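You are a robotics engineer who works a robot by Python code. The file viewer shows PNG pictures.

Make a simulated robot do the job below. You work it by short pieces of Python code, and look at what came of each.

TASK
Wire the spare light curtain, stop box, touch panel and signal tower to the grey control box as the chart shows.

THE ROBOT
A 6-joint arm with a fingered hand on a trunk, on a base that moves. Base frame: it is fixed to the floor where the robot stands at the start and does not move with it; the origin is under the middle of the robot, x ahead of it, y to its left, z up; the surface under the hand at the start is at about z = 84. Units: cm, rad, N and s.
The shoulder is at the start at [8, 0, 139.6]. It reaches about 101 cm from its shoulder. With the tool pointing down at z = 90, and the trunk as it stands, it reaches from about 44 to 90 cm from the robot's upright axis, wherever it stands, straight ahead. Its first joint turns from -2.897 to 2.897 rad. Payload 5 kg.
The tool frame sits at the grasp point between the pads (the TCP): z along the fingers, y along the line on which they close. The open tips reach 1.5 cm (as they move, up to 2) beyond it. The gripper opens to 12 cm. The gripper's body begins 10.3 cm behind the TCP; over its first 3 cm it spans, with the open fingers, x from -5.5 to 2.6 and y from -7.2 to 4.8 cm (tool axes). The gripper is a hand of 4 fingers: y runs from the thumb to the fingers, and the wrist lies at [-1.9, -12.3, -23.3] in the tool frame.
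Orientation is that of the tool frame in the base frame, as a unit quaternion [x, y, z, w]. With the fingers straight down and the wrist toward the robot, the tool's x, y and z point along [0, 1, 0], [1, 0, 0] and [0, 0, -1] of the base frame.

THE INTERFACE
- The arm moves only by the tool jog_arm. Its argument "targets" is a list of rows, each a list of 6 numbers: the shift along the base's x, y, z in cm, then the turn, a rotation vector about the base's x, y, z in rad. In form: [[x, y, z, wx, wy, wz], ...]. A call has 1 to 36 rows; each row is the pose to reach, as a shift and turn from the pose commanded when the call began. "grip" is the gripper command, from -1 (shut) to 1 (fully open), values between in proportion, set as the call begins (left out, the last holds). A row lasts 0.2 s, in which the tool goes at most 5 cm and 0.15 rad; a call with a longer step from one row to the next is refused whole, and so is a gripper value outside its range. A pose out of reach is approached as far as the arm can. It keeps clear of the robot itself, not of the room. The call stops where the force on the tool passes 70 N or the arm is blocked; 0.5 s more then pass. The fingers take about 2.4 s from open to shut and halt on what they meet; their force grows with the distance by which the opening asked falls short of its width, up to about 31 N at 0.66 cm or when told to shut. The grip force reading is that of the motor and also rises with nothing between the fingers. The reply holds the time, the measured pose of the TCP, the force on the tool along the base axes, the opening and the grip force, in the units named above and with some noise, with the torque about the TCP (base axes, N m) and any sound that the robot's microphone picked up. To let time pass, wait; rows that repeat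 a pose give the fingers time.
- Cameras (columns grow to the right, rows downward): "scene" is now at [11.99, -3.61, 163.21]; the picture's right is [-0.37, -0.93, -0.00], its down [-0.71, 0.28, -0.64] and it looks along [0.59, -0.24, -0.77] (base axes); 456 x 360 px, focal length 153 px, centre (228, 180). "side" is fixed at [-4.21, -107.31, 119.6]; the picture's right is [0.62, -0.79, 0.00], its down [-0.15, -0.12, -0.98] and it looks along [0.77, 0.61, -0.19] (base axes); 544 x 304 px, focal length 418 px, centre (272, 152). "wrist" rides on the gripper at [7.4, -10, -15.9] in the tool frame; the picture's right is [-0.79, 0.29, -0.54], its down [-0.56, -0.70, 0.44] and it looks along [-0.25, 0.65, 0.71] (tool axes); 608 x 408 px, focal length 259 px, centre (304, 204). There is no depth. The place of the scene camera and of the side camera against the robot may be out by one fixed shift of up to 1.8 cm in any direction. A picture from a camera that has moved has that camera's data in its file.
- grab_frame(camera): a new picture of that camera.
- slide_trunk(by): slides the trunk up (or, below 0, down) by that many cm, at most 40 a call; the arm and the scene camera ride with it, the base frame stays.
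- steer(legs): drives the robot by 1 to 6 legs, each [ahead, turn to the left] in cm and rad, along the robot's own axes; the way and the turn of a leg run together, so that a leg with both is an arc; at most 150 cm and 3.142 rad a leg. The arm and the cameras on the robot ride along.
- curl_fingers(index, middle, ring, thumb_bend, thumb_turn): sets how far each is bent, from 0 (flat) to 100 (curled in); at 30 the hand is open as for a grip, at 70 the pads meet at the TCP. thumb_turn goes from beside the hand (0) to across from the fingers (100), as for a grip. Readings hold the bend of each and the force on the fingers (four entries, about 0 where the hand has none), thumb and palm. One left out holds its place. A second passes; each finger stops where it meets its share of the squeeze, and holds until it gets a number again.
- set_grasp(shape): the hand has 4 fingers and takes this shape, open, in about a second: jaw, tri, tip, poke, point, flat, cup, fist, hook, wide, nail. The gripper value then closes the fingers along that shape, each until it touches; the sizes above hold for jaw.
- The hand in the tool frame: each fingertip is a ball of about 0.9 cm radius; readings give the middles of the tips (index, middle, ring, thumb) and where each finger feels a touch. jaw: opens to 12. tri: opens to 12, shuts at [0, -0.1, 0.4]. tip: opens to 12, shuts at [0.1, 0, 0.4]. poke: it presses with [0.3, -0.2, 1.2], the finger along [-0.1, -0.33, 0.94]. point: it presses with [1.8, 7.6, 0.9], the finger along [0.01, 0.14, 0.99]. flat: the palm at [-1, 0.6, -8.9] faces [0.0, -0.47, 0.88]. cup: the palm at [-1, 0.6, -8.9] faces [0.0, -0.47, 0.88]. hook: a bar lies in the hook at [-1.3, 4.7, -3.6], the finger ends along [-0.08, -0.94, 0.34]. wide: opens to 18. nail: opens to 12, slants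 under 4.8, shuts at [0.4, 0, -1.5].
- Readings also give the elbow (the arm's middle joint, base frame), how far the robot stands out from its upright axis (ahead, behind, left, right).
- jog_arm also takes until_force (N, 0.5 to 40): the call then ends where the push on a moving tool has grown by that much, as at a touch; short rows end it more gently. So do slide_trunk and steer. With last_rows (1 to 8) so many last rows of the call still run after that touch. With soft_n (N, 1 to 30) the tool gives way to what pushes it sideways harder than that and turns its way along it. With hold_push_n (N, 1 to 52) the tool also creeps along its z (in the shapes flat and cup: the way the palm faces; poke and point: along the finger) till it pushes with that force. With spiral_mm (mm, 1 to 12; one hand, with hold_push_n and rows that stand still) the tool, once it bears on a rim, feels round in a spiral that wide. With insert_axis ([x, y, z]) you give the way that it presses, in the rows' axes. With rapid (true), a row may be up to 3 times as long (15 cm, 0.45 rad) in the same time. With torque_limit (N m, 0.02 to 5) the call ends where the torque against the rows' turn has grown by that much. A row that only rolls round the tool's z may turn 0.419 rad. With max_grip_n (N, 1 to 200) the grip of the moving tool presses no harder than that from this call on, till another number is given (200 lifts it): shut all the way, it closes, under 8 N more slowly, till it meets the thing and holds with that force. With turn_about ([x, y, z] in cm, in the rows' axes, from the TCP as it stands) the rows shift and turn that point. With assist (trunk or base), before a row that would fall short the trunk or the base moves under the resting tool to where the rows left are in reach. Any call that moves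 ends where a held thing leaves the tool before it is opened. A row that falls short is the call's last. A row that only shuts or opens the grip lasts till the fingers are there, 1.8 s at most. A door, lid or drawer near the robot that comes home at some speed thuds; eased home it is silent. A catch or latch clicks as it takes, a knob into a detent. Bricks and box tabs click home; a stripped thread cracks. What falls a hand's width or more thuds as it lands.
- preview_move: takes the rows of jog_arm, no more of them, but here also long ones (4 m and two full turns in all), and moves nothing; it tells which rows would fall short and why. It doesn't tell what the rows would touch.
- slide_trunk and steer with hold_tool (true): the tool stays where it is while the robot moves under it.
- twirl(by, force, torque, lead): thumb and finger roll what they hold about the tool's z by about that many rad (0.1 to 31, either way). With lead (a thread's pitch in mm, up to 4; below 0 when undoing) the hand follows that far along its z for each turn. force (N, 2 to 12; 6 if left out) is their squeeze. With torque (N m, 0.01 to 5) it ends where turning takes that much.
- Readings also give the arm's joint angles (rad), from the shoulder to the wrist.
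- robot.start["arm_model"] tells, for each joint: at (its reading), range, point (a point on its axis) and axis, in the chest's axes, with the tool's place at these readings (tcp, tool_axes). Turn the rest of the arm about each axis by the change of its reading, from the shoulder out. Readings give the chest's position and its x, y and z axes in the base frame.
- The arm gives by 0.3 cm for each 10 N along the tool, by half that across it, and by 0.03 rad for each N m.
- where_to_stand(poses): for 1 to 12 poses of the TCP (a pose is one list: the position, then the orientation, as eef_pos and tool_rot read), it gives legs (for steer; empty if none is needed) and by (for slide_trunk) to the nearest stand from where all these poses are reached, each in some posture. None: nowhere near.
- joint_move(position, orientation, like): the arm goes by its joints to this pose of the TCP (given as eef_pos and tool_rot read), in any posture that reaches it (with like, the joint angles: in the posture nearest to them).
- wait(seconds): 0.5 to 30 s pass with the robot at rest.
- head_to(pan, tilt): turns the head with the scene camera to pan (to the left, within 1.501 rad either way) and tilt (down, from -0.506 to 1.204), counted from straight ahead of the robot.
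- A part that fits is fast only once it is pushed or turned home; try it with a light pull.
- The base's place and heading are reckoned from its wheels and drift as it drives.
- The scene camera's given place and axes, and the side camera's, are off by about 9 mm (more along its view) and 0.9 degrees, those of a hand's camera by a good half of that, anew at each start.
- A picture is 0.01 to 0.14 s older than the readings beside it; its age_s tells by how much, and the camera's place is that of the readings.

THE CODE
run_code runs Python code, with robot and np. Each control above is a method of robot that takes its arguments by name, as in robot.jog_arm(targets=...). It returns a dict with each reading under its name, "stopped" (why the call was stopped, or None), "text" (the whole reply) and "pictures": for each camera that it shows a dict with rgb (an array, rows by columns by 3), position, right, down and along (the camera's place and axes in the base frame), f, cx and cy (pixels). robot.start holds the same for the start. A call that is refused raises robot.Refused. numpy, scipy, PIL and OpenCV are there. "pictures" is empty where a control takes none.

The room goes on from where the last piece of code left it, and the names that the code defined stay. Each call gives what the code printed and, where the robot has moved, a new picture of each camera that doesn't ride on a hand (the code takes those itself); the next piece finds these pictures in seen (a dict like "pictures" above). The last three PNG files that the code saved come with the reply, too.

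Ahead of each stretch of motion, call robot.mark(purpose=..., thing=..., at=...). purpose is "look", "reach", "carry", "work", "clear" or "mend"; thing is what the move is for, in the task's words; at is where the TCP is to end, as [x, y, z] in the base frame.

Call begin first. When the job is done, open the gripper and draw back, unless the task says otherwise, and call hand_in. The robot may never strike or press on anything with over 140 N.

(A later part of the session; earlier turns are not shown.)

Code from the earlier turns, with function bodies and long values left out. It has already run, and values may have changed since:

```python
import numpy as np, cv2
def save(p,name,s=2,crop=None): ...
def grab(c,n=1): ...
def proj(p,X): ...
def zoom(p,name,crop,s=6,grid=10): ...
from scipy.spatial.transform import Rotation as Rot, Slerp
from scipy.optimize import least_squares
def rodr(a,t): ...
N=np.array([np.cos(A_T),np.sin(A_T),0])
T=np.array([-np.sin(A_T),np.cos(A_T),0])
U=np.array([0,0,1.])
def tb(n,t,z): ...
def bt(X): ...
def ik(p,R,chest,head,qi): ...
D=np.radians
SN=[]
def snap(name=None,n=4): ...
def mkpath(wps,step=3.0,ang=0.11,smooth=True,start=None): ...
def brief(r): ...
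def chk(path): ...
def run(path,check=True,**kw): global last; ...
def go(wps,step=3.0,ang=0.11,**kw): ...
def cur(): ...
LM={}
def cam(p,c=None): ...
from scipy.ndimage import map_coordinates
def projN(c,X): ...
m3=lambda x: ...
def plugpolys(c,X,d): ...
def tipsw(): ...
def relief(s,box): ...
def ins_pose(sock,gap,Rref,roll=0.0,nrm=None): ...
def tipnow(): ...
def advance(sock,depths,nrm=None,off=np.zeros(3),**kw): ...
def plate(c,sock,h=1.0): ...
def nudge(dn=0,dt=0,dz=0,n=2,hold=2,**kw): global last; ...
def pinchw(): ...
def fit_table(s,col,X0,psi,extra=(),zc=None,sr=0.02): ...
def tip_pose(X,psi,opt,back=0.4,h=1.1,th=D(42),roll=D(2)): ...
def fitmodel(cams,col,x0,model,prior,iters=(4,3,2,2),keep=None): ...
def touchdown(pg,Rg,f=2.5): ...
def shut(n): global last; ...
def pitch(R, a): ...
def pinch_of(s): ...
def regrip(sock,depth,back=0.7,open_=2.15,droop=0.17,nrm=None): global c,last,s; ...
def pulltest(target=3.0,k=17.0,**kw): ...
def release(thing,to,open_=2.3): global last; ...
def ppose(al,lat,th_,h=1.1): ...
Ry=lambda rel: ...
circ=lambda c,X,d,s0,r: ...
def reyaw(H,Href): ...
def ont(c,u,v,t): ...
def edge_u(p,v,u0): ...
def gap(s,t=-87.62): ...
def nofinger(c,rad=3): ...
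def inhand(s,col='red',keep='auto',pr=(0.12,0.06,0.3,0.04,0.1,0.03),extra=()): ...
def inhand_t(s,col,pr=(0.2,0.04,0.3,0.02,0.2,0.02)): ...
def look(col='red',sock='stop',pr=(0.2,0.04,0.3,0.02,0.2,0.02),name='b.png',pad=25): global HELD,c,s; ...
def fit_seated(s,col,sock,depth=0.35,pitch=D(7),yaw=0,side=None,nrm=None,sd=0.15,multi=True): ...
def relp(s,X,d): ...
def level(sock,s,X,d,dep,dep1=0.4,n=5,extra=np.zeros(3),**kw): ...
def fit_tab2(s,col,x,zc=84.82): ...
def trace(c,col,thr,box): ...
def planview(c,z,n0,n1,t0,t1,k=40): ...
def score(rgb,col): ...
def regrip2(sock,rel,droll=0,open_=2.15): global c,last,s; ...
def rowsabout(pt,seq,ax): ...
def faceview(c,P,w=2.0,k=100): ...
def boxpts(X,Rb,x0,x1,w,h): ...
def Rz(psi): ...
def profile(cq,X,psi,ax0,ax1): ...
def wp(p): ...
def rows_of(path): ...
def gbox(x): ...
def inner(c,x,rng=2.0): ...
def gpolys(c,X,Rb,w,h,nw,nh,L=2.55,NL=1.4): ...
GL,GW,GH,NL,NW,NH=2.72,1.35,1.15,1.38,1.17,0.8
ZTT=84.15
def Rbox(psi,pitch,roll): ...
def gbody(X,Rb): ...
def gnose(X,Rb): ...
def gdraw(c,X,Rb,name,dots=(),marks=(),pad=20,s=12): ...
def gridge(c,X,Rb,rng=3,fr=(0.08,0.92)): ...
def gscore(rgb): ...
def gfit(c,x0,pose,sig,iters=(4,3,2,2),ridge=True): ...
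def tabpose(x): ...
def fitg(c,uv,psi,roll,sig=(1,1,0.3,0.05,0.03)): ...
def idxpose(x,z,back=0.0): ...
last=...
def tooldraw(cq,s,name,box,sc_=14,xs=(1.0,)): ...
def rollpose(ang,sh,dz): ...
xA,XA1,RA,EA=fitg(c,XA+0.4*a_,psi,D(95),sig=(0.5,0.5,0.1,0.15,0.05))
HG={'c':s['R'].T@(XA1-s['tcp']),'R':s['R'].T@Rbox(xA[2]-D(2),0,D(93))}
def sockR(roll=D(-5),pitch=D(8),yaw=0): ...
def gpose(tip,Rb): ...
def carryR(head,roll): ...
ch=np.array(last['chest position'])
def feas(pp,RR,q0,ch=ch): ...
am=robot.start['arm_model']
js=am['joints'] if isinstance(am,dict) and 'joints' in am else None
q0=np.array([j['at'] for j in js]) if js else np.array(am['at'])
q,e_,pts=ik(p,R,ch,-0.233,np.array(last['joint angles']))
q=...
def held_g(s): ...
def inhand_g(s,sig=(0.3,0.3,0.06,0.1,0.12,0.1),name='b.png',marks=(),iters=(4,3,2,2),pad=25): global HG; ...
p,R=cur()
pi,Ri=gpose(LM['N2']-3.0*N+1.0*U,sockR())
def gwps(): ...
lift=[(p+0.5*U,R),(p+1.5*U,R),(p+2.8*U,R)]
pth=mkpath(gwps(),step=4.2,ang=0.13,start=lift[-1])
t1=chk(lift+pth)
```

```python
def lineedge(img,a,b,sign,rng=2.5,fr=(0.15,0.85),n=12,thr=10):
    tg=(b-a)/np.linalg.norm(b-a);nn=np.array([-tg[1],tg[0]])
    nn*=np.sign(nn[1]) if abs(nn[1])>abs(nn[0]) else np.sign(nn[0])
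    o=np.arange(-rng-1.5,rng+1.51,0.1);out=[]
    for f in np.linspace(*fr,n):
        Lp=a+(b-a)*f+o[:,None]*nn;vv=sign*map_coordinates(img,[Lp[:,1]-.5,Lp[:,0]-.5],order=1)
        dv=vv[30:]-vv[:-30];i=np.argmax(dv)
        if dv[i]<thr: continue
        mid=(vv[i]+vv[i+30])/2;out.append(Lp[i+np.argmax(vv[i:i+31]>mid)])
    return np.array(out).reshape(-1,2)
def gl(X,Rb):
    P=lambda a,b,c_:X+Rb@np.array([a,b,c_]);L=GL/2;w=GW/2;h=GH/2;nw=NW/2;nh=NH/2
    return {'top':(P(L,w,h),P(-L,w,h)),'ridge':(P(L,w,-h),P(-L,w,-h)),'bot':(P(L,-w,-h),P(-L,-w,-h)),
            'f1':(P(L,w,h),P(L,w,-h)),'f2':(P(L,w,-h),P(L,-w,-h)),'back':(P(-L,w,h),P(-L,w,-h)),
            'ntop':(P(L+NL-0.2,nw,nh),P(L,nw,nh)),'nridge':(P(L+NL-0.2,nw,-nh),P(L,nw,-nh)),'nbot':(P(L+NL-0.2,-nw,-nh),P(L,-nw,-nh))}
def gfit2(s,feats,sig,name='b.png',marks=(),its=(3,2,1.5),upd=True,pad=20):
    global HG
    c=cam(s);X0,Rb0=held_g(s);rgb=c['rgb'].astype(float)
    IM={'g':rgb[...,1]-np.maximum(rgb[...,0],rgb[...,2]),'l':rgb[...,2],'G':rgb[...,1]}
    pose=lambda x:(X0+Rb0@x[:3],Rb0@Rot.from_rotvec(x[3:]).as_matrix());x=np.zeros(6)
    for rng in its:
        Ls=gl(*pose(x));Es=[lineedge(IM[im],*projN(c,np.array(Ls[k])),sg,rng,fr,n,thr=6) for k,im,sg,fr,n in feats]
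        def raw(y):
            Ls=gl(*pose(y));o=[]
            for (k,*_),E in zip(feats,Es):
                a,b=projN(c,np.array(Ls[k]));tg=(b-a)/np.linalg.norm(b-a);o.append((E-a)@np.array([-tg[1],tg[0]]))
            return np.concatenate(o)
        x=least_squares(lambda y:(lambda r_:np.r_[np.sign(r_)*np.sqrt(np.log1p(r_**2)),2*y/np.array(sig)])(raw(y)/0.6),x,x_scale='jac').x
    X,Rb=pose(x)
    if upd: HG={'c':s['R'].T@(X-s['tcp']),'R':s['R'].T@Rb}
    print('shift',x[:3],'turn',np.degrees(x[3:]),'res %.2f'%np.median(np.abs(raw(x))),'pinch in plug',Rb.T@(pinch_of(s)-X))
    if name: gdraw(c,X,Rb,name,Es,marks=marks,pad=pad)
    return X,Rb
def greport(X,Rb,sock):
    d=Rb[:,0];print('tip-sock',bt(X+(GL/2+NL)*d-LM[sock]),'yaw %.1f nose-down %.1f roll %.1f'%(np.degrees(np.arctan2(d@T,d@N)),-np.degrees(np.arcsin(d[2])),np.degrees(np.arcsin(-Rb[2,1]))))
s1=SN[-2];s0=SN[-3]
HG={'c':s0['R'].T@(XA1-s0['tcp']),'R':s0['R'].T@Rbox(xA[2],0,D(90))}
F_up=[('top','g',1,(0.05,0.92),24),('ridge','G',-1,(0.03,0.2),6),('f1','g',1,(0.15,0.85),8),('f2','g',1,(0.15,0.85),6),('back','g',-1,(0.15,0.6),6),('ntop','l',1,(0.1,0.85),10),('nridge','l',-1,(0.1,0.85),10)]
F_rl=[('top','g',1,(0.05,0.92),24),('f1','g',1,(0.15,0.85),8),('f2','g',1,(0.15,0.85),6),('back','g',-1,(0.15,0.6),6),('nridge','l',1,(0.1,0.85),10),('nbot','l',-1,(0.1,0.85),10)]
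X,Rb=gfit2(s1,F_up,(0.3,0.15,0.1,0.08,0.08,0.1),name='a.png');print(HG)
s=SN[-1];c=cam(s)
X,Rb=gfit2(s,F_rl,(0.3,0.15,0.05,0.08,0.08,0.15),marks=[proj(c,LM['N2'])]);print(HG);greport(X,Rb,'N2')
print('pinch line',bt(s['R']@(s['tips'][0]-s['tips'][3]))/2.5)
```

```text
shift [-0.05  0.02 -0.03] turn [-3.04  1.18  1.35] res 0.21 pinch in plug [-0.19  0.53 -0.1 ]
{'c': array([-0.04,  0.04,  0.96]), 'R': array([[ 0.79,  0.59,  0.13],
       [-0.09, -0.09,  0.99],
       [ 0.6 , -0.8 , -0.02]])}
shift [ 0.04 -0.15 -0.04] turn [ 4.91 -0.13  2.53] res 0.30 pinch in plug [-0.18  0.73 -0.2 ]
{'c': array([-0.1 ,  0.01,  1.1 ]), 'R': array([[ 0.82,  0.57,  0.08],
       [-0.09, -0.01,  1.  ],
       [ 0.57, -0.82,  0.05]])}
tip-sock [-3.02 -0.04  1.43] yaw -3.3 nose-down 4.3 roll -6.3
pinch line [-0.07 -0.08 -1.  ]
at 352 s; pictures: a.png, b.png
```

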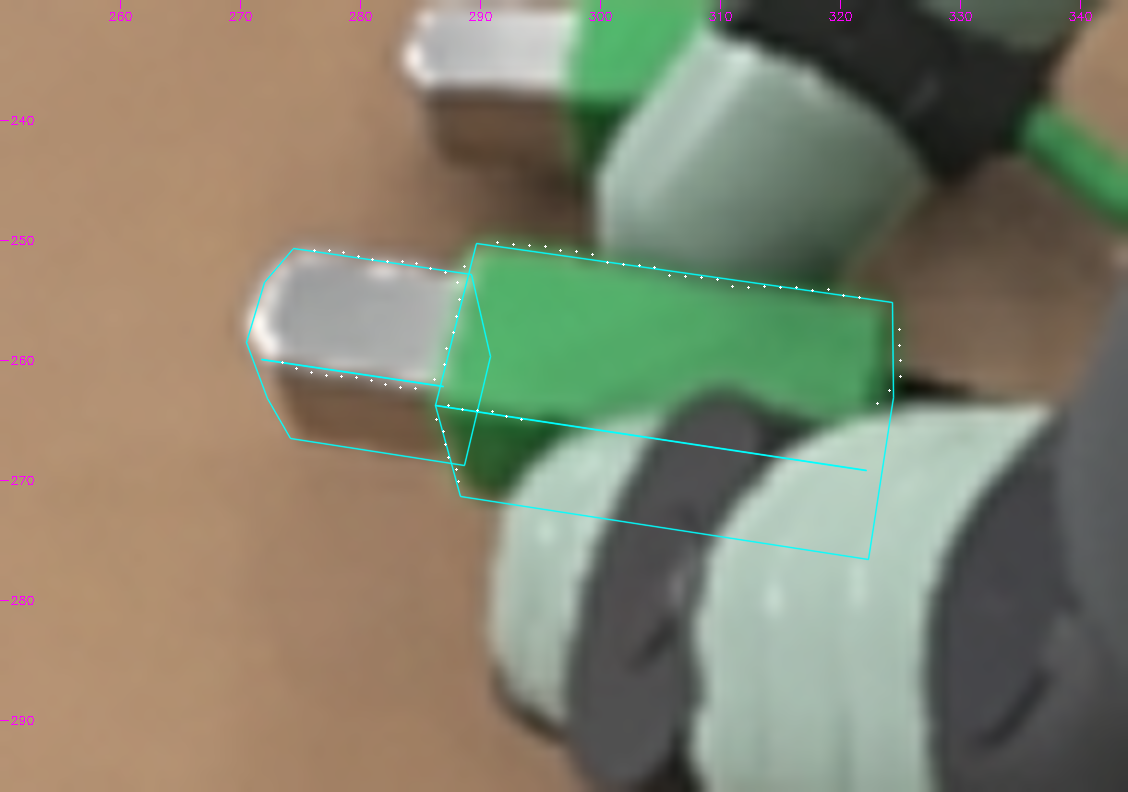

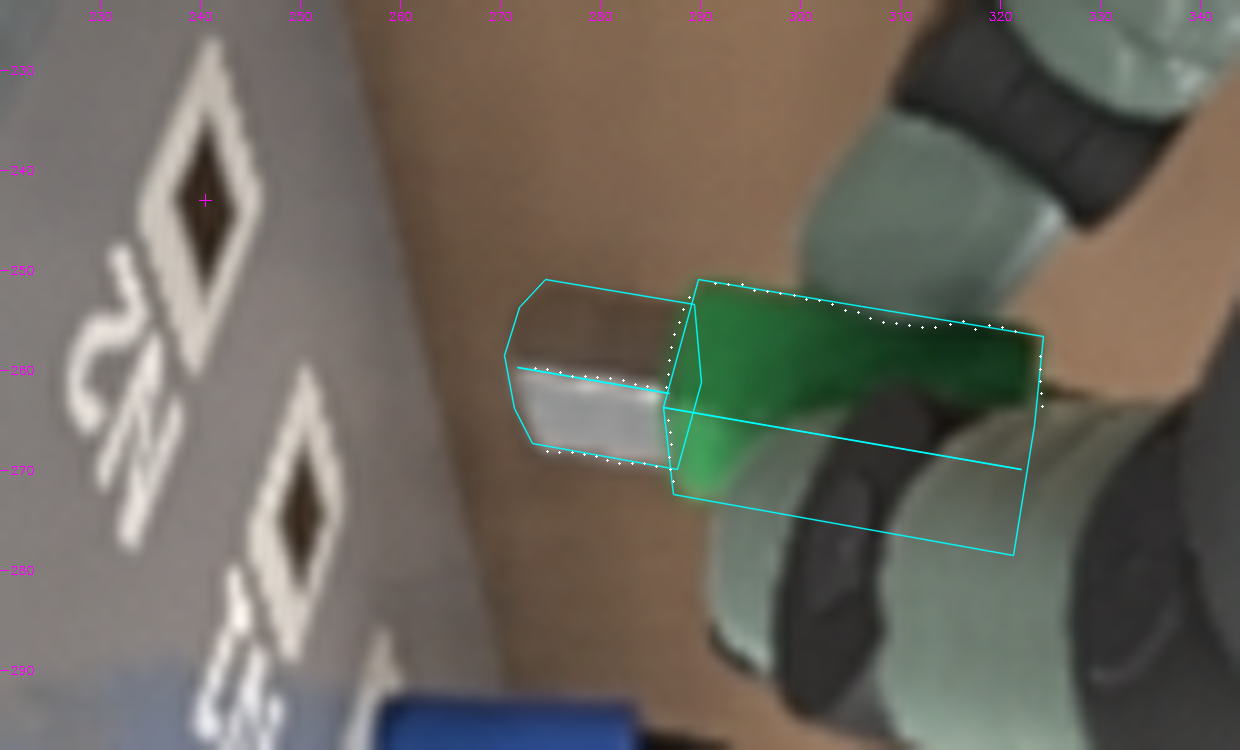

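```python
HG['c']=np.array([-0.07,0.0,1.04])
PIP=np.array([0.8,3.9,-4.0])
def knuckle(p,R): return (p+R@PIP)[2]-1.0-ZTT
p,R=cur();print('now knuckle h',knuckle(p,R))
for rl,pt in ((-5,4),(-5,7),(-6,6),(-4,8)):
    pi,Ri=gpose(LM['N2']-0.9*N,sockR(D(rl),D(pt)));print(rl,pt,'%.2f'%knuckle(pi,Ri))
pi,Ri=gpose(LM['N2']-0.9*N,sockR(D(-5),D(5)))
sl=Slerp([0,1],Rot.from_matrix([R,Ri]))
path=[(p+(pi+0.5*U-p)*f,sl(f).as_matrix()) for f in (0.25,0.5,0.75,1.0)]+[(pi+h*U,Ri) for h in (0.3,0.15,0.0,0.0)]
robot.mark(purpose="carry",thing="green lead, first plug to N2",at=list(map(float,pi)))
run(path,until_force=2.5)
s=snap(n=3);c=cam(s);print('knuckle',knuckle(s['tcp'],s['R']))
X,Rb=gfit2(s,F_rl,(0.2,0.05,0.05,0.03,0.03,0.1),marks=[proj(c,LM['N2'])]);greport(X,Rb,'N2')
sd=grab('side',4);zoom(sd,'a.png',(310,200,410,280),10)
```

```text
now knuckle h 1.6665224845383335
-5 4 0.07
-5 7 0.36
-6 6 0.35
-4 8 0.38
t 354.5 stopped None tcp(tab) [ 87.65 -49.84  88.32] F(tab) [-0.34  0.11  0.4 ] M [-0.02, -0.01, -0.04] w 0.88 gf 5.0 ff [3.9, 0.1, 0.0, 0.0, 3.9, 0.0]
    fingertips: [[0.24, 1.26, 0.51], [-1.11, -0.38, -6.68], [-3.29, -0.55, -7.62], [0.0, -1.47, 0.37]]
    touch: [[0.26, 0.47, 0.52], -, -, [0.07, -0.71, 0.28]]
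    joints allow a turn about the tool's z of: [0.349, -2.269]
knuckle 0.02670302579538486
shift [ 0.04 -0.01 -0.02] turn [ 0.12 -0.68  1.76] res 0.20 pinch in plug [-0.19  0.62 -0.1 ]
tip-sock [-0.86 -0.14 -0.15] yaw -1.6 nose-down 5.5 roll -5.0
at 355 s; pictures: scene, side, b.png, a.png
```

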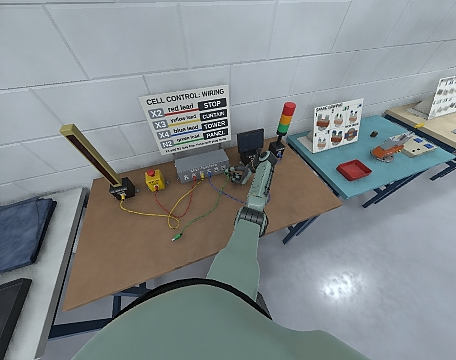

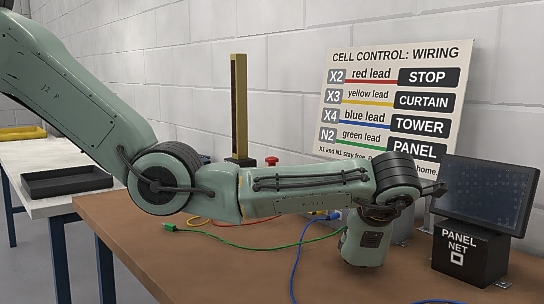

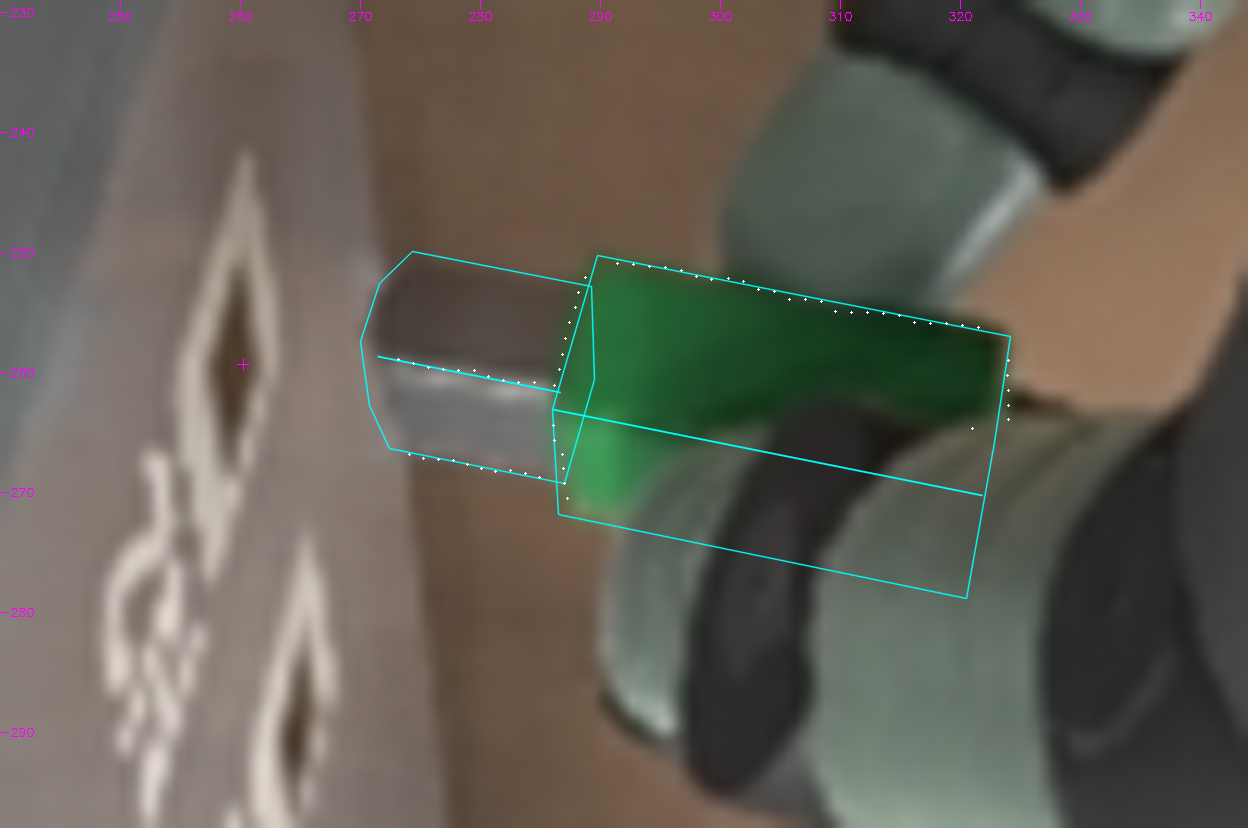

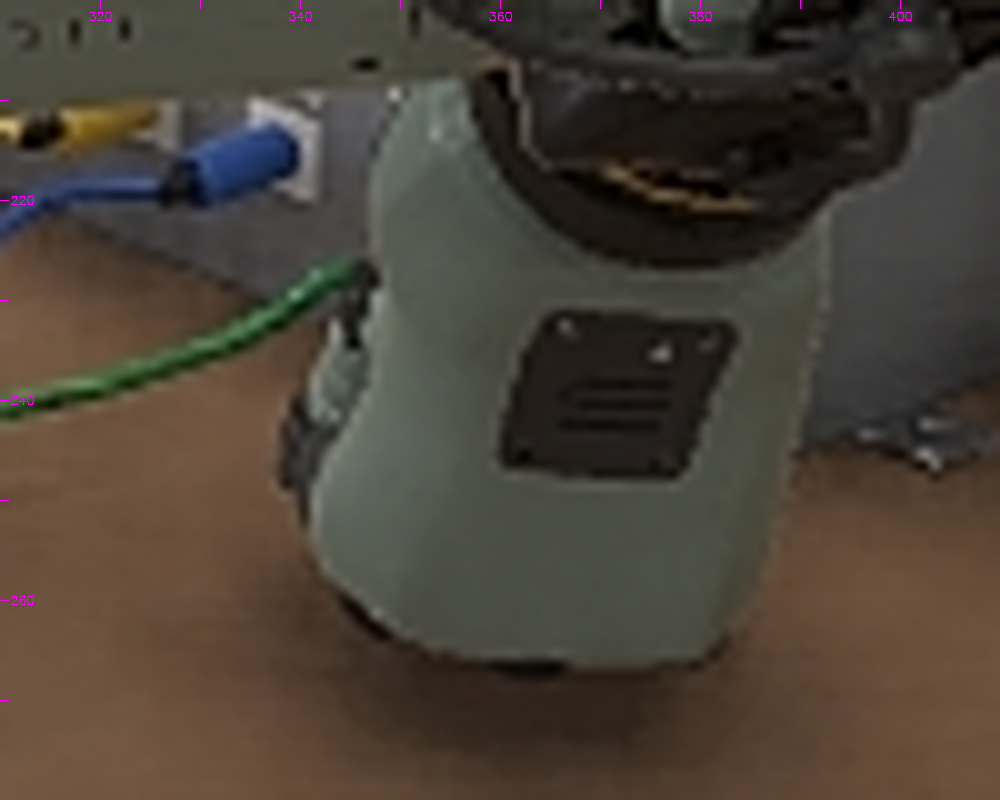

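```python
def gadv(sock,depths,Rb,off=np.zeros(3),**kw):
    p,R=cur();R1=gpose(LM[sock],Rb)[1];sl=Slerp([0,1],Rot.from_matrix([R,R1]));tipl=HG['c']+(GL/2+NL)*HG['R'][:,0];path=[]
    for i,dp in enumerate(depths):
        Rk=sl(min(1,(i+1)/2)).as_matrix();path.append((LM[sock]+off+dp*N-Rk@tipl,Rk))
    return run(path,check=False,**kw)
robot.mark(purpose="work",thing="green plug into N2",at=list(map(float,cur()[0]+2.2*N)))
gadv('N2',[-0.6,-0.35,-0.25],sockR(D(-4),D(4)),until_force=3)
s=snap(n=2);c=cam(s)
X,Rb=gfit2(s,F_rl,(0.2,0.05,0.05,0.03,0.03,0.1),name='a.png',marks=[proj(c,LM['N2'])]);greport(X,Rb,'N2');print('knuckle',knuckle(s['tcp'],s['R']))
if not last['stopped']:
    gadv('N2',[-0.1,0.05,0.2,0.35,0.5,0.65,0.8],sockR(D(-4),D(4)),until_force=3.5)
    s=snap(n=2);c=cam(s)
    X,Rb=gfit2(s,F_rl,(0.3,0.1,0.08,0.05,0.05,0.1),marks=[proj(c,LM['N2'])],upd=False);greport(X,Rb,'N2')
```

```text
t 355.5 stopped None tcp(tab) [ 88.16 -49.89  88.27] F(tab) [ 0.76 -0.52 -0.2 ] M [-0.04, -0.02, -0.01] w 0.88 gf 4.9 ff [4.0, 0.1, 0.0, 0.1, 3.9, 0.1]
    fingertips: [[0.24, 1.26, 0.51], [-1.11, -0.38, -6.68], [-3.29, -0.55, -7.62], [0.0, -1.47, 0.37]]
    touch: [[0.22, 0.51, 0.48], -, -, [0.13, -0.7, 0.29]]
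    joints allow a turn about the tool's z of: [0.349, -2.094]
shift [ 0.   -0.   -0.01] turn [ 0.13 -0.33 -0.02] res 0.20 pinch in plug [-0.19  0.62 -0.1 ]
tip-sock [-0.32  0.17 -0.22] yaw -0.2 nose-down 4.8 roll -4.0
knuckle -0.2128216456483898
t 357.0 stopped stopped in row 5: the force on the tool changed by as much as was asked; the commanded pose now lies on the row's line, as far along as the tool got tcp(tab) [ 88.63 -50.24  88.4 ] F(tab) [-1.81 -0.59 -0.1 ] M [0.01, 0.01, 0.02] w 0.82 gf 5.9 ff [5.6, 0.0, 0.0, 0.0, 5.1, 0.0]
    fingertips: [[0.17, 1.19, 0.45], [-1.09, -0.29, -6.94], [-3.29, -0.64, -7.75], [0.02, -1.44, 0.34]]
    touch: [[0.15, 0.64, 0.52], -, -, [0.04, -0.62, 0.28]]
    joints allow a turn about the tool's z of: [0.175, -2.094]
    stopped in row 5: the force on the tool changed by as much as was asked; the commanded pose now lies on the row's line, as far along as the tool got
shift [-0.08  0.03  0.02] turn [ 1.22 -0.12 -1.42] res 0.29 pinch in plug [-0.18  0.61 -0.15]
tip-sock [ 0.07 -0.15  0.11] yaw 1.6 nose-down 3.9 roll -2.6
at 357 s; pictures: scene, side, a.png, b.png
```

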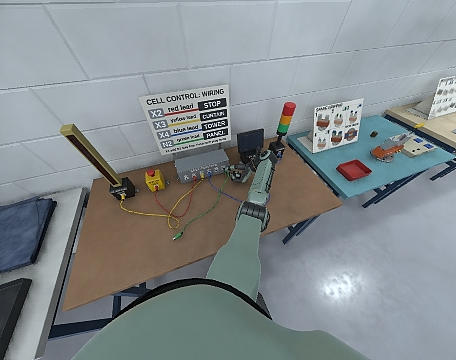

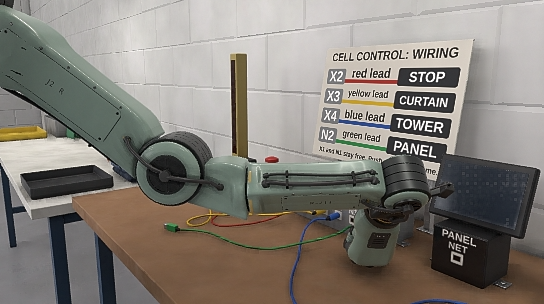

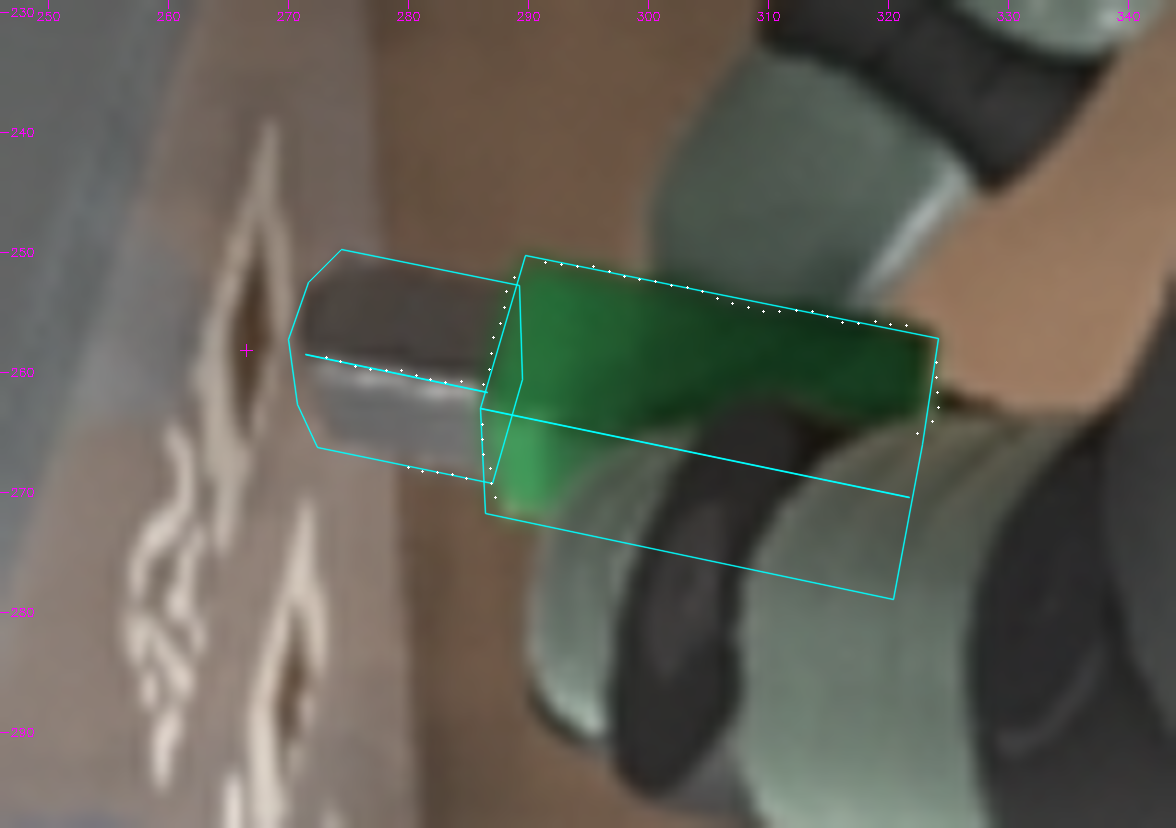

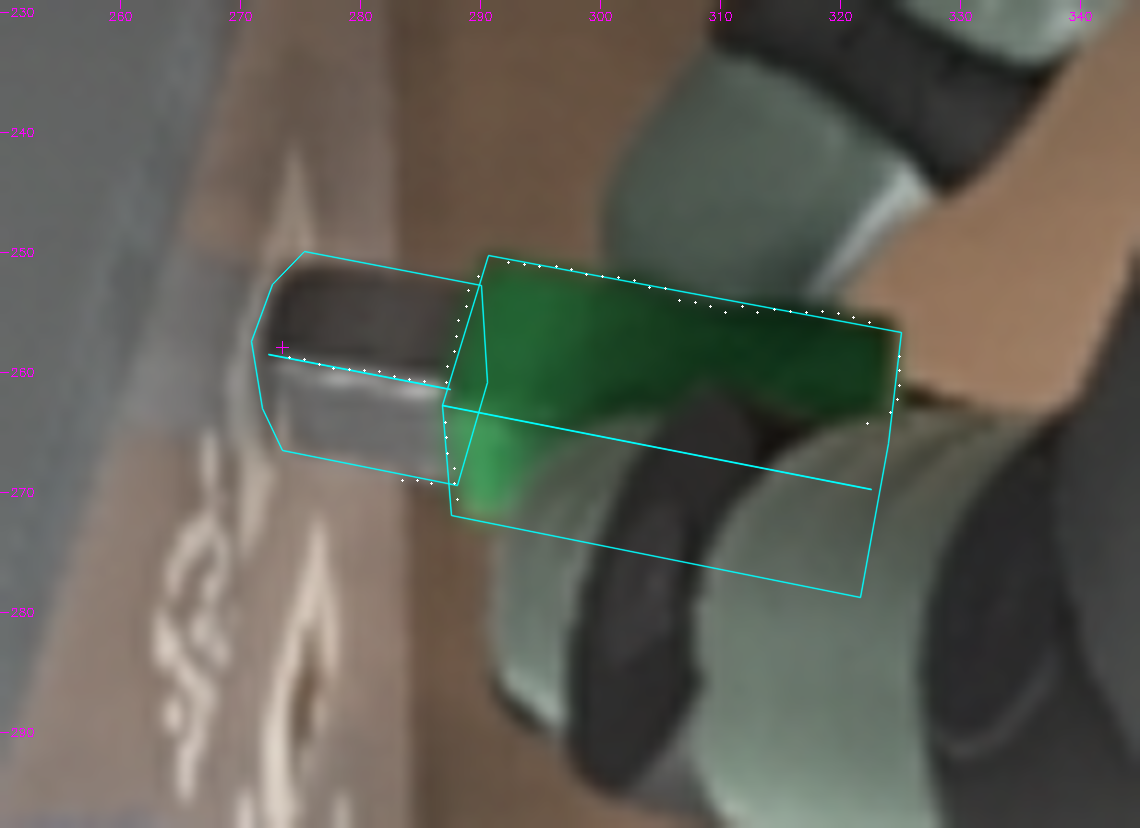

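```python
import inspect
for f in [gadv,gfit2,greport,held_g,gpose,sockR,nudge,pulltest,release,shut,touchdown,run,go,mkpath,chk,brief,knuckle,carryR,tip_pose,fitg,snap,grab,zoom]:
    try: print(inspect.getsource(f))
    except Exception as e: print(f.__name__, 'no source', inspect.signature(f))
print(HG)
print(last['text'])
```

```text
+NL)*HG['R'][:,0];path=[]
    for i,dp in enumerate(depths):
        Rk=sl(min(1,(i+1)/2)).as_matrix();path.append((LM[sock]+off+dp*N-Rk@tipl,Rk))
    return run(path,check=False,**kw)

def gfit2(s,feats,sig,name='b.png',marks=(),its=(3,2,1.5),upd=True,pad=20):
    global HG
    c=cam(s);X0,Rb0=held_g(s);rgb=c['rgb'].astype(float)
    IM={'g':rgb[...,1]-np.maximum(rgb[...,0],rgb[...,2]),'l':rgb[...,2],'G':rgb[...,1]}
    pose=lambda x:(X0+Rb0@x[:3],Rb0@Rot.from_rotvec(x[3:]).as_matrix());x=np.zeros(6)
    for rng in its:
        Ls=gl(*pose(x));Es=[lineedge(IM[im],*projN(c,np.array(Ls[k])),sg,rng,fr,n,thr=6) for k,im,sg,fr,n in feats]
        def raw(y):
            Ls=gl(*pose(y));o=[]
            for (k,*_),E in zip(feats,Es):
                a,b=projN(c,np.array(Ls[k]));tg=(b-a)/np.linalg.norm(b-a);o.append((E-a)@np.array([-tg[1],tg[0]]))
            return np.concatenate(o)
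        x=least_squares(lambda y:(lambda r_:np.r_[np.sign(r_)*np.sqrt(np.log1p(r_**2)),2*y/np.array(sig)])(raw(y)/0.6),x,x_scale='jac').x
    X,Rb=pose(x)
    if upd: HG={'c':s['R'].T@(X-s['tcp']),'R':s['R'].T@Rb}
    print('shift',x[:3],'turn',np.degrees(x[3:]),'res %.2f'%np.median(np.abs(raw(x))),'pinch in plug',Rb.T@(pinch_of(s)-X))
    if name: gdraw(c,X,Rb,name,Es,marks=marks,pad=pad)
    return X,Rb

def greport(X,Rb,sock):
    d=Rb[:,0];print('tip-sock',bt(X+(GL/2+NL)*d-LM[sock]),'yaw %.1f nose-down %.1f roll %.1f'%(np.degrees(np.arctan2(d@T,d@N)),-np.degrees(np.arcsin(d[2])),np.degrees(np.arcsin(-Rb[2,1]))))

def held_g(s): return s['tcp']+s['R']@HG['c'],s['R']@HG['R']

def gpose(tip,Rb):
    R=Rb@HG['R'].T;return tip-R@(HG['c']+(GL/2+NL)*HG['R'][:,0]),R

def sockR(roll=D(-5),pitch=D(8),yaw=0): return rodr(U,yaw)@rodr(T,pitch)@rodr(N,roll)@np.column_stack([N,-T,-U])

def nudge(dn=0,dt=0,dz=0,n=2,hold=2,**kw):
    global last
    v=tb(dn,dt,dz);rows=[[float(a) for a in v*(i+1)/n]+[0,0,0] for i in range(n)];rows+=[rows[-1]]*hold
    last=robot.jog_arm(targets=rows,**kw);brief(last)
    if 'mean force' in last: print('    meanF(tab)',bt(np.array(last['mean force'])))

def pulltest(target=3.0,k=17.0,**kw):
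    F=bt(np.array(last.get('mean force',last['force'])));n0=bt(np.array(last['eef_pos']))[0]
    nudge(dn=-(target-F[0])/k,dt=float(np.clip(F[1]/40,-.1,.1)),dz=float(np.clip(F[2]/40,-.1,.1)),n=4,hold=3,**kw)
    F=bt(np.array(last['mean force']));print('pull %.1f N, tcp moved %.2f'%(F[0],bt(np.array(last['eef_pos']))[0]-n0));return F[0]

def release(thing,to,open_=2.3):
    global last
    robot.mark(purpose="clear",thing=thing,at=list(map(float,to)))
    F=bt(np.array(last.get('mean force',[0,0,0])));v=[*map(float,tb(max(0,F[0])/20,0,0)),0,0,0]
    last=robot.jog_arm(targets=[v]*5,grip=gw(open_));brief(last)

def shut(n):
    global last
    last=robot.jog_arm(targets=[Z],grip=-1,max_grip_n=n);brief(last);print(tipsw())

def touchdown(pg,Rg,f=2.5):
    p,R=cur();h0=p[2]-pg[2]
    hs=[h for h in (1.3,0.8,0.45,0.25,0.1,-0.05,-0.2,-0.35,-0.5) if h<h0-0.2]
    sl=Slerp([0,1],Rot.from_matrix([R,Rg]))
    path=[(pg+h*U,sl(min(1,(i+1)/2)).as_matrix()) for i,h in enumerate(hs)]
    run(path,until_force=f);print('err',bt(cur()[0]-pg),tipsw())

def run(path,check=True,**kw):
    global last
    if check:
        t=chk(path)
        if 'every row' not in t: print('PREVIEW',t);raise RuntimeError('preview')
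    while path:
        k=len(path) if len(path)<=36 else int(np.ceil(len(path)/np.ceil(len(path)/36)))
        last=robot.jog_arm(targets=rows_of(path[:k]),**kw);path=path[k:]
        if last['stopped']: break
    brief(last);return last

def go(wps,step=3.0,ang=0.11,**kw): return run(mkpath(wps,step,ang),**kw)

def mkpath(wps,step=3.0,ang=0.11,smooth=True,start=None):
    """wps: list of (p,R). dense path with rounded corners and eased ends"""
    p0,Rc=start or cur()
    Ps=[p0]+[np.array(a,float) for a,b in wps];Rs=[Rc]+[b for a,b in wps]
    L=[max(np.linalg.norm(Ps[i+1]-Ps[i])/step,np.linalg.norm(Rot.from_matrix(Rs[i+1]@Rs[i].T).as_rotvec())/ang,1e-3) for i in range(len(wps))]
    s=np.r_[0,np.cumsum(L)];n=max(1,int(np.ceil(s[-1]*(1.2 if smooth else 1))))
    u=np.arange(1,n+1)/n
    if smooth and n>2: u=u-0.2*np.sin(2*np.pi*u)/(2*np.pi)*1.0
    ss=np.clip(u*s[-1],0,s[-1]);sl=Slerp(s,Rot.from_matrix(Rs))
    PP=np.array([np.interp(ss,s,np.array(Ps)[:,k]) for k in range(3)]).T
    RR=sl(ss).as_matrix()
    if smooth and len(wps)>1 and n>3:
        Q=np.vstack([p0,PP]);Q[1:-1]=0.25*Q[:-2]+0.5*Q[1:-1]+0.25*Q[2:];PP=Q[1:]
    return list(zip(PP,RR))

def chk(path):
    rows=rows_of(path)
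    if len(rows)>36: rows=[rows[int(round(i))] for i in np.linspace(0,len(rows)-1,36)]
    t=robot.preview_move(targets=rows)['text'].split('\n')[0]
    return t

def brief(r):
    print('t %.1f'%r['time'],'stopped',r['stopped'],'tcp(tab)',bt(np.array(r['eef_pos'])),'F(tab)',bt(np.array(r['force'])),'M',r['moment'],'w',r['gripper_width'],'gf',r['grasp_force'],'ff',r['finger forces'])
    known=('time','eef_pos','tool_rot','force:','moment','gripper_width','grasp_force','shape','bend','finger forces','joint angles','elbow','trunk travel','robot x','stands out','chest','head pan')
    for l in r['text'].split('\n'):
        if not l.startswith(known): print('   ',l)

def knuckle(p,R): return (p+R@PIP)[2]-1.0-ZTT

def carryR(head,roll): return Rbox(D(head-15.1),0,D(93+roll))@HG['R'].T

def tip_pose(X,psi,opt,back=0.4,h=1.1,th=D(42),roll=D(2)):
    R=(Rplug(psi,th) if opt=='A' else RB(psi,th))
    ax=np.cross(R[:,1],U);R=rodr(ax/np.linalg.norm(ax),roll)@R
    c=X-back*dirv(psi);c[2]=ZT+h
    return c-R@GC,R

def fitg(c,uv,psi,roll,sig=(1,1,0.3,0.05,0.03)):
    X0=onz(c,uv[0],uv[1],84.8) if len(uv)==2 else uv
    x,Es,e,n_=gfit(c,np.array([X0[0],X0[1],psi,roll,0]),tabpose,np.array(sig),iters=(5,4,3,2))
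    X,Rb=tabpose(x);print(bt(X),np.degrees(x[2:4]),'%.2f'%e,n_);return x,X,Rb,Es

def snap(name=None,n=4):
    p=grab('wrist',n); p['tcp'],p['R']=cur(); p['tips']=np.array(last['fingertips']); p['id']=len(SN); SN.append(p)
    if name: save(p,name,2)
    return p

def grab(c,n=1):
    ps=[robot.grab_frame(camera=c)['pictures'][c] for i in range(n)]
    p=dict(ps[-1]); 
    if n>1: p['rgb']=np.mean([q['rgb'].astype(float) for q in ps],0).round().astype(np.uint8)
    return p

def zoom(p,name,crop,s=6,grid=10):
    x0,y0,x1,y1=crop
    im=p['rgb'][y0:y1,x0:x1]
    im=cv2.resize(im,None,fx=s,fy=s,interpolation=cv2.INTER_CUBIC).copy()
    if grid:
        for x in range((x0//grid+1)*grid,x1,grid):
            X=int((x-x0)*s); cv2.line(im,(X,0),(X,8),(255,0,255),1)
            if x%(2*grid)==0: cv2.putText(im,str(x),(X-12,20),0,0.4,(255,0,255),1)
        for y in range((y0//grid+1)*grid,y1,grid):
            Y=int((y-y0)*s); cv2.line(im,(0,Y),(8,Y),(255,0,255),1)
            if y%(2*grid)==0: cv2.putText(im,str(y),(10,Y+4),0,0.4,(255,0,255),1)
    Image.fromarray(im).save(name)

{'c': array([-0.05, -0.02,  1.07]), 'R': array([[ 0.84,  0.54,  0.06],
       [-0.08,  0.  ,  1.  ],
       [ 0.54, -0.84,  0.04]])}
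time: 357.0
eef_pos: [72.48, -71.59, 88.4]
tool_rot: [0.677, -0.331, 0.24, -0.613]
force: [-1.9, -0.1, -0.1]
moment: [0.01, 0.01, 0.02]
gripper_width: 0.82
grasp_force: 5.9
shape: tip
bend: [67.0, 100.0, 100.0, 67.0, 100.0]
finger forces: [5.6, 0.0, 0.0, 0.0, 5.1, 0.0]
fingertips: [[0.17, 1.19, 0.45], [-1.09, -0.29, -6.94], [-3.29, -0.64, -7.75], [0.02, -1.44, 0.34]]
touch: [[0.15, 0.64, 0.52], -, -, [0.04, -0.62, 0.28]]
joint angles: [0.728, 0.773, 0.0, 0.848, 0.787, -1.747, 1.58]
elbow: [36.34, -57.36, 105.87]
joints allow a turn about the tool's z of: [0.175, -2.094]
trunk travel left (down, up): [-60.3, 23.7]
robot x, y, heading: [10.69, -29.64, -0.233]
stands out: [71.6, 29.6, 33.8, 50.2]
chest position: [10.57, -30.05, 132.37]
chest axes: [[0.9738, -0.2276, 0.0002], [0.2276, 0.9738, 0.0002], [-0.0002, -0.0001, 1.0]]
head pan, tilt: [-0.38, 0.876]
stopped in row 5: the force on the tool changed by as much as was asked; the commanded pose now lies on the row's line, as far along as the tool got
at 357 s; pictures: none, as the robot has not moved
```

```python
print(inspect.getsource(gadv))
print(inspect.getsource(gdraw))
s=snap('a.png')
X,Rb=gfit2(s,F_rl,[0.3,0.15,0.1,0.05,0.1,0.1],name='b.png',marks=[LM['N2']],upd=False)
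greport(X,Rb,'N2')
sd=grab('side',4);save(sd,'c.png',2)
print(LM)
```

```text
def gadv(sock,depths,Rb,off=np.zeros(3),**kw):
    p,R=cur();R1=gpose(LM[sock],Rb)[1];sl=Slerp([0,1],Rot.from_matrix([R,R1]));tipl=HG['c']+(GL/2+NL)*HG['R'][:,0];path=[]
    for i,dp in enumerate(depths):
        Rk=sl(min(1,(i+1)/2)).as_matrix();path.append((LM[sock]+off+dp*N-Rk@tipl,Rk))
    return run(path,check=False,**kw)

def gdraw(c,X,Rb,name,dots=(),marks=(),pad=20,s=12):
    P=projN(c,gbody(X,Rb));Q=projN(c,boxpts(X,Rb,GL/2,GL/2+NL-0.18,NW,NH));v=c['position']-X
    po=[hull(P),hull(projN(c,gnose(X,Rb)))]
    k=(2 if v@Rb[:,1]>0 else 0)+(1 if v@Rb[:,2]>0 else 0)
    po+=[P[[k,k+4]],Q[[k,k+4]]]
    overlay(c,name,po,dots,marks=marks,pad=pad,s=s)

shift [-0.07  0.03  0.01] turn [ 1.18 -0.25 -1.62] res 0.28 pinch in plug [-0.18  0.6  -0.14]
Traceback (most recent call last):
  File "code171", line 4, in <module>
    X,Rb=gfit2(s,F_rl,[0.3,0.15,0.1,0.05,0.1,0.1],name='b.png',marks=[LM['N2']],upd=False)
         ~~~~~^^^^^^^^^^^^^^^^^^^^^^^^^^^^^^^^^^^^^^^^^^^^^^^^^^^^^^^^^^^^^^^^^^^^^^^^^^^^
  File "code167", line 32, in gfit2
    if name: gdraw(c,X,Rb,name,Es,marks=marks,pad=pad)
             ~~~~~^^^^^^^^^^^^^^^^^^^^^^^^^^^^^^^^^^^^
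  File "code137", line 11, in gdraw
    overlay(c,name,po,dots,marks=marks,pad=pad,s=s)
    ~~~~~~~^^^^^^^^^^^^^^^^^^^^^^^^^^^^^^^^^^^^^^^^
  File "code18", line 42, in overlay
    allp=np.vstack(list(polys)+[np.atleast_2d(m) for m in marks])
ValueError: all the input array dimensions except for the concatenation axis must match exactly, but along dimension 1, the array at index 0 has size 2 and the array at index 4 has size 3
at 357 s; pictures: a.png
```

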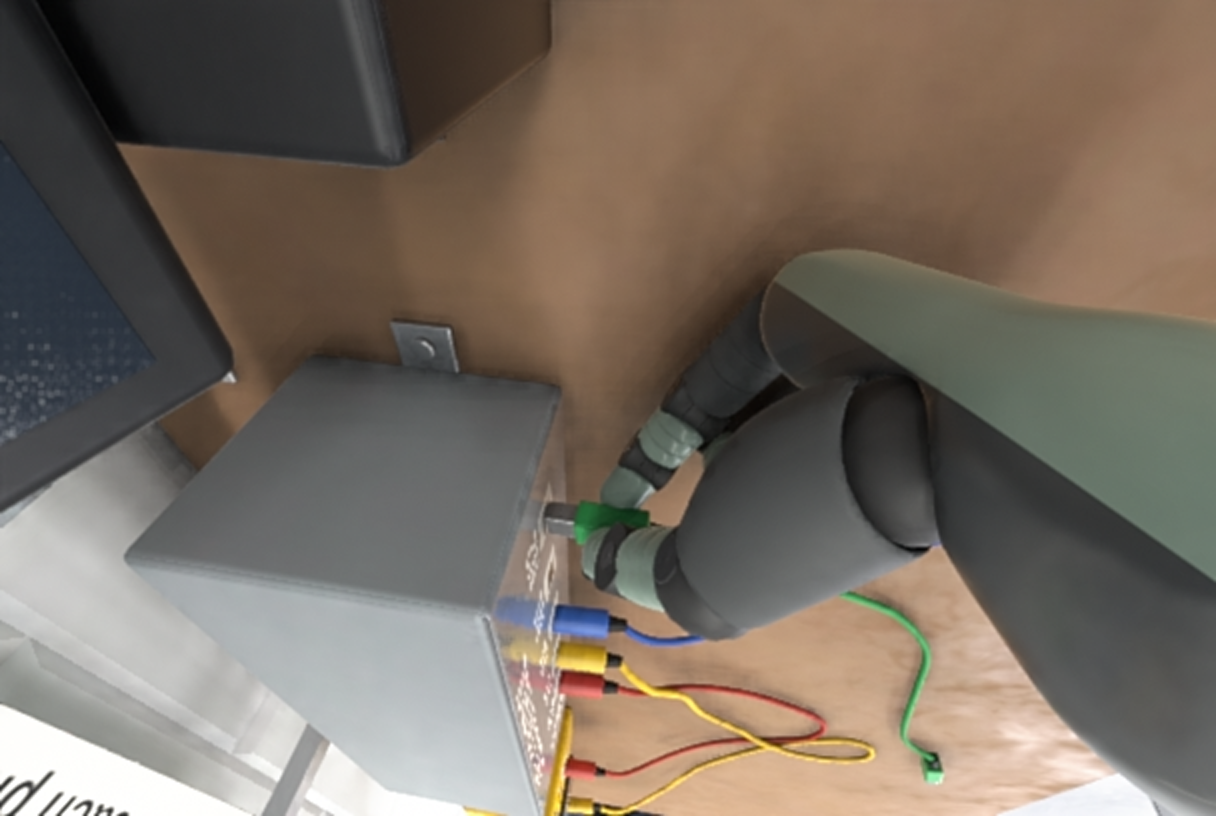

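```python
c=cam(s)
def holepoly(sock,w=1.3,h=0.9): return np.array([LM[sock]+a*w/2*T+b*h/2*U for a,b in((-1,-1),(1,-1),(1,1),(-1,1))])
X,Rb=gfit2(s,F_rl,[0.3,0.15,0.1,0.05,0.1,0.1],name='b.png',marks=list(projN(c,holepoly('N2'))),upd=False)
greport(X,Rb,'N2')
zoom(s,'a.png',(250,230,330,290),14)
sd=grab('side',4);save(sd,'c.png',2)
print({k:bt(v) for k,v in LM.items()})
```

```text
shift [-0.07  0.03  0.01] turn [ 1.18 -0.25 -1.62] res 0.28 pinch in plug [-0.18  0.6  -0.14]
tip-sock [ 0.07 -0.14  0.11] yaw 1.8 nose-down 4.1 roll -2.6
{'curt': array([91.58,  7.17, 88.14]), 'stop': array([91.64, -9.79, 88.12]), 'X1': array([ 91.72, -26.6 ,  88.12]), 'X2': array([ 91.72, -31.1 ,  88.12]), 'X3': array([ 91.72, -35.6 ,  88.13]), 'X4': array([ 91.73, -40.1 ,  88.13]), 'N1': array([ 91.73, -44.6 ,  88.13]), 'N2': array([ 91.73, -49.1 ,  88.14]), 'panel': array([ 91.78, -68.83,  88.12]), 'redA': array([77.69, -3.13, 84.81]), 'redB': array([73.7 , -2.23, 84.84]), 'blueA': array([ 71.16, -10.75,  84.8 ]), 'blueB': array([ 67.34, -10.  ,  84.81]), 'yelA': array([ 58.49, -11.79,  84.81]), 'yelB': array([ 54.92, -13.64,  84.82]), 'chBL': array([104.8 , -16.83,  97.53]), 'tower': array([ 91.95, -87.68,  88.12]), 'scrBR': array([ 96.08, -77.07,  93.47]), 'towFL': array([ 92.14, -84.23,  84.29])}
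at 357 s; pictures: b.png, a.png, c.png
```

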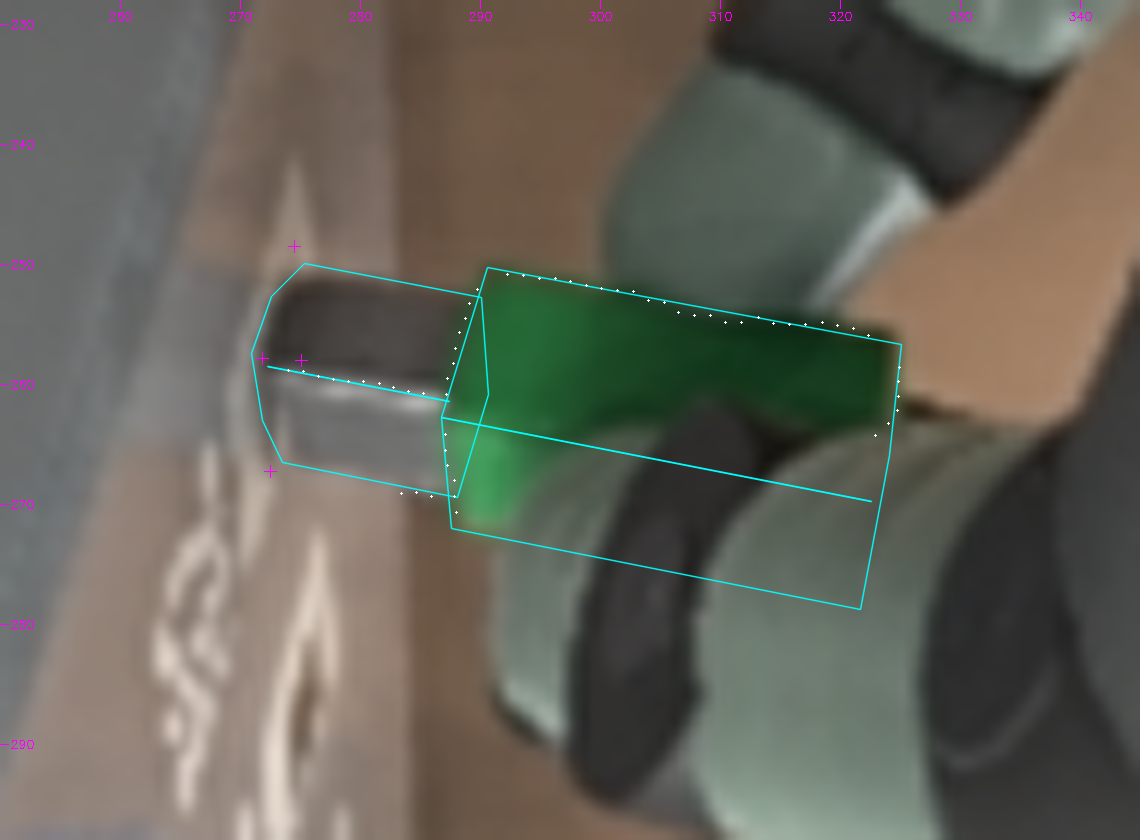

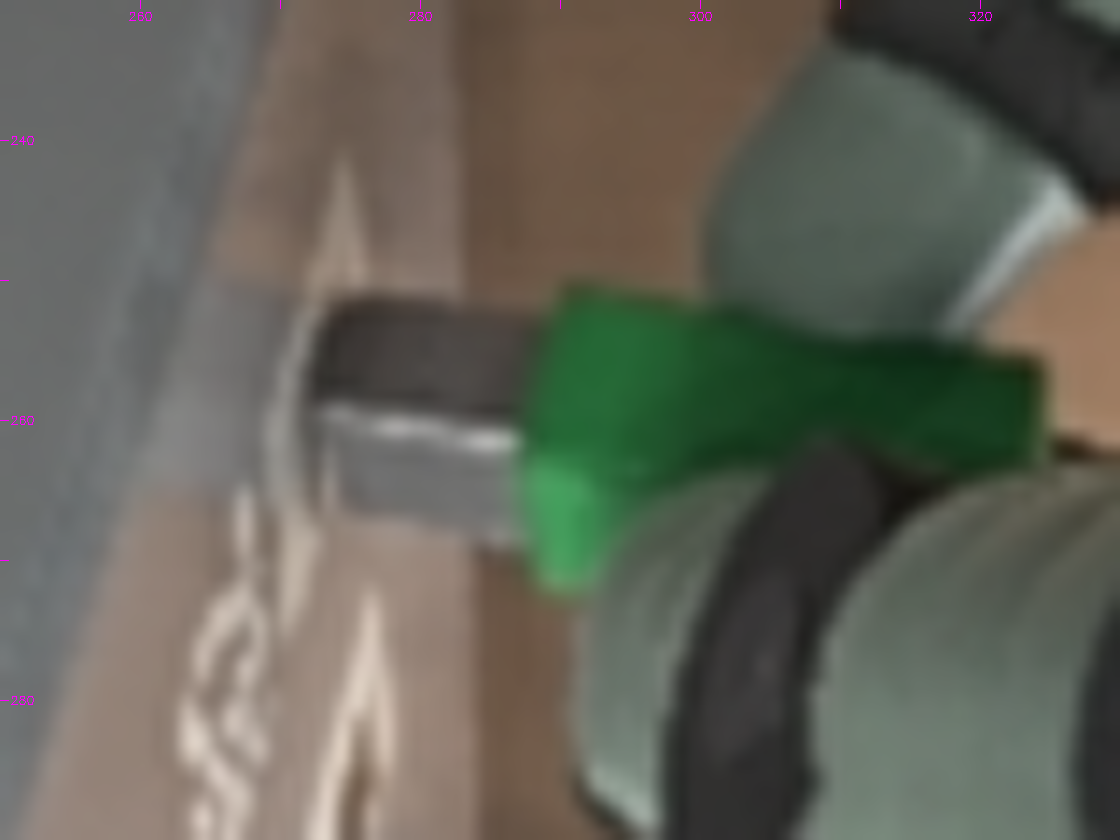

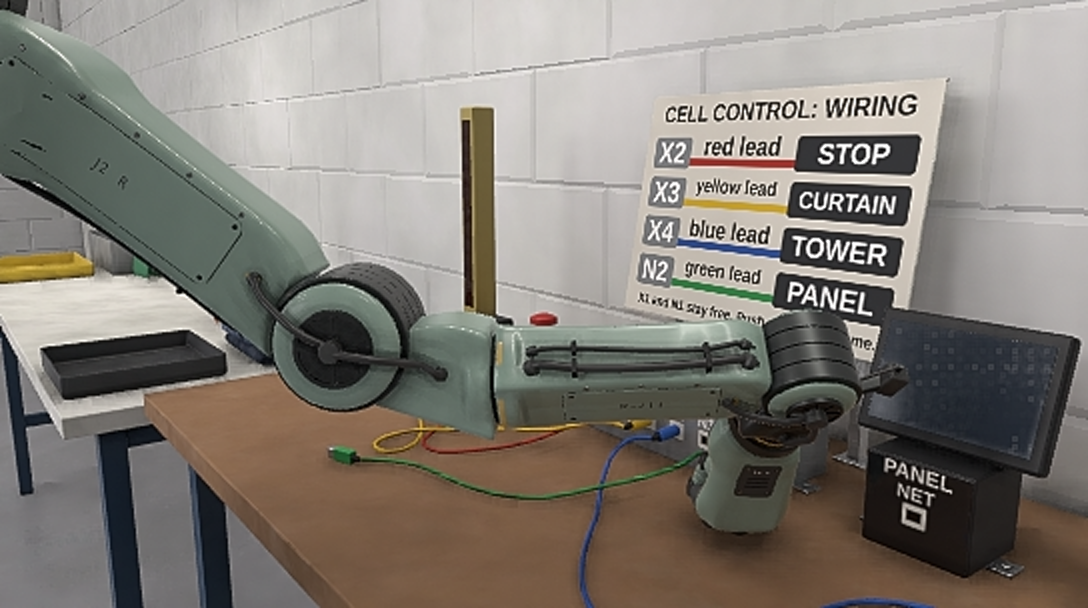

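```python
last=robot.wait(seconds=0.6);brief(last);print(bt(np.array(last['force'])), last.get('mean force'))
print(bt(c['position']-LM['N2']))
```

```text
t 357.6 stopped None tcp(tab) [ 88.64 -50.24  88.4 ] F(tab) [-2.27 -0.41 -0.8 ] M [-0.02, 0.0, 0.01] w 0.88 gf 5.4 ff [4.5, 0.1, 0.0, 0.1, 4.0, 0.0]
    mean force: [-1.79, 0.64, -0.23]
    fingertips: [[0.17, 1.19, 0.45], [-1.06, -0.37, -6.8], [-3.29, -0.64, -7.75], [-0.03, -1.52, 0.29]]
    touch: [[0.19, 0.65, 0.5], -, -, [0.15, -0.59, 0.35]]
[-2.27 -0.41 -0.8 ] [-1.79, 0.64, -0.23]
[ -3.45 -17.43  11.66]
at 358 s; pictures: scene, side
```

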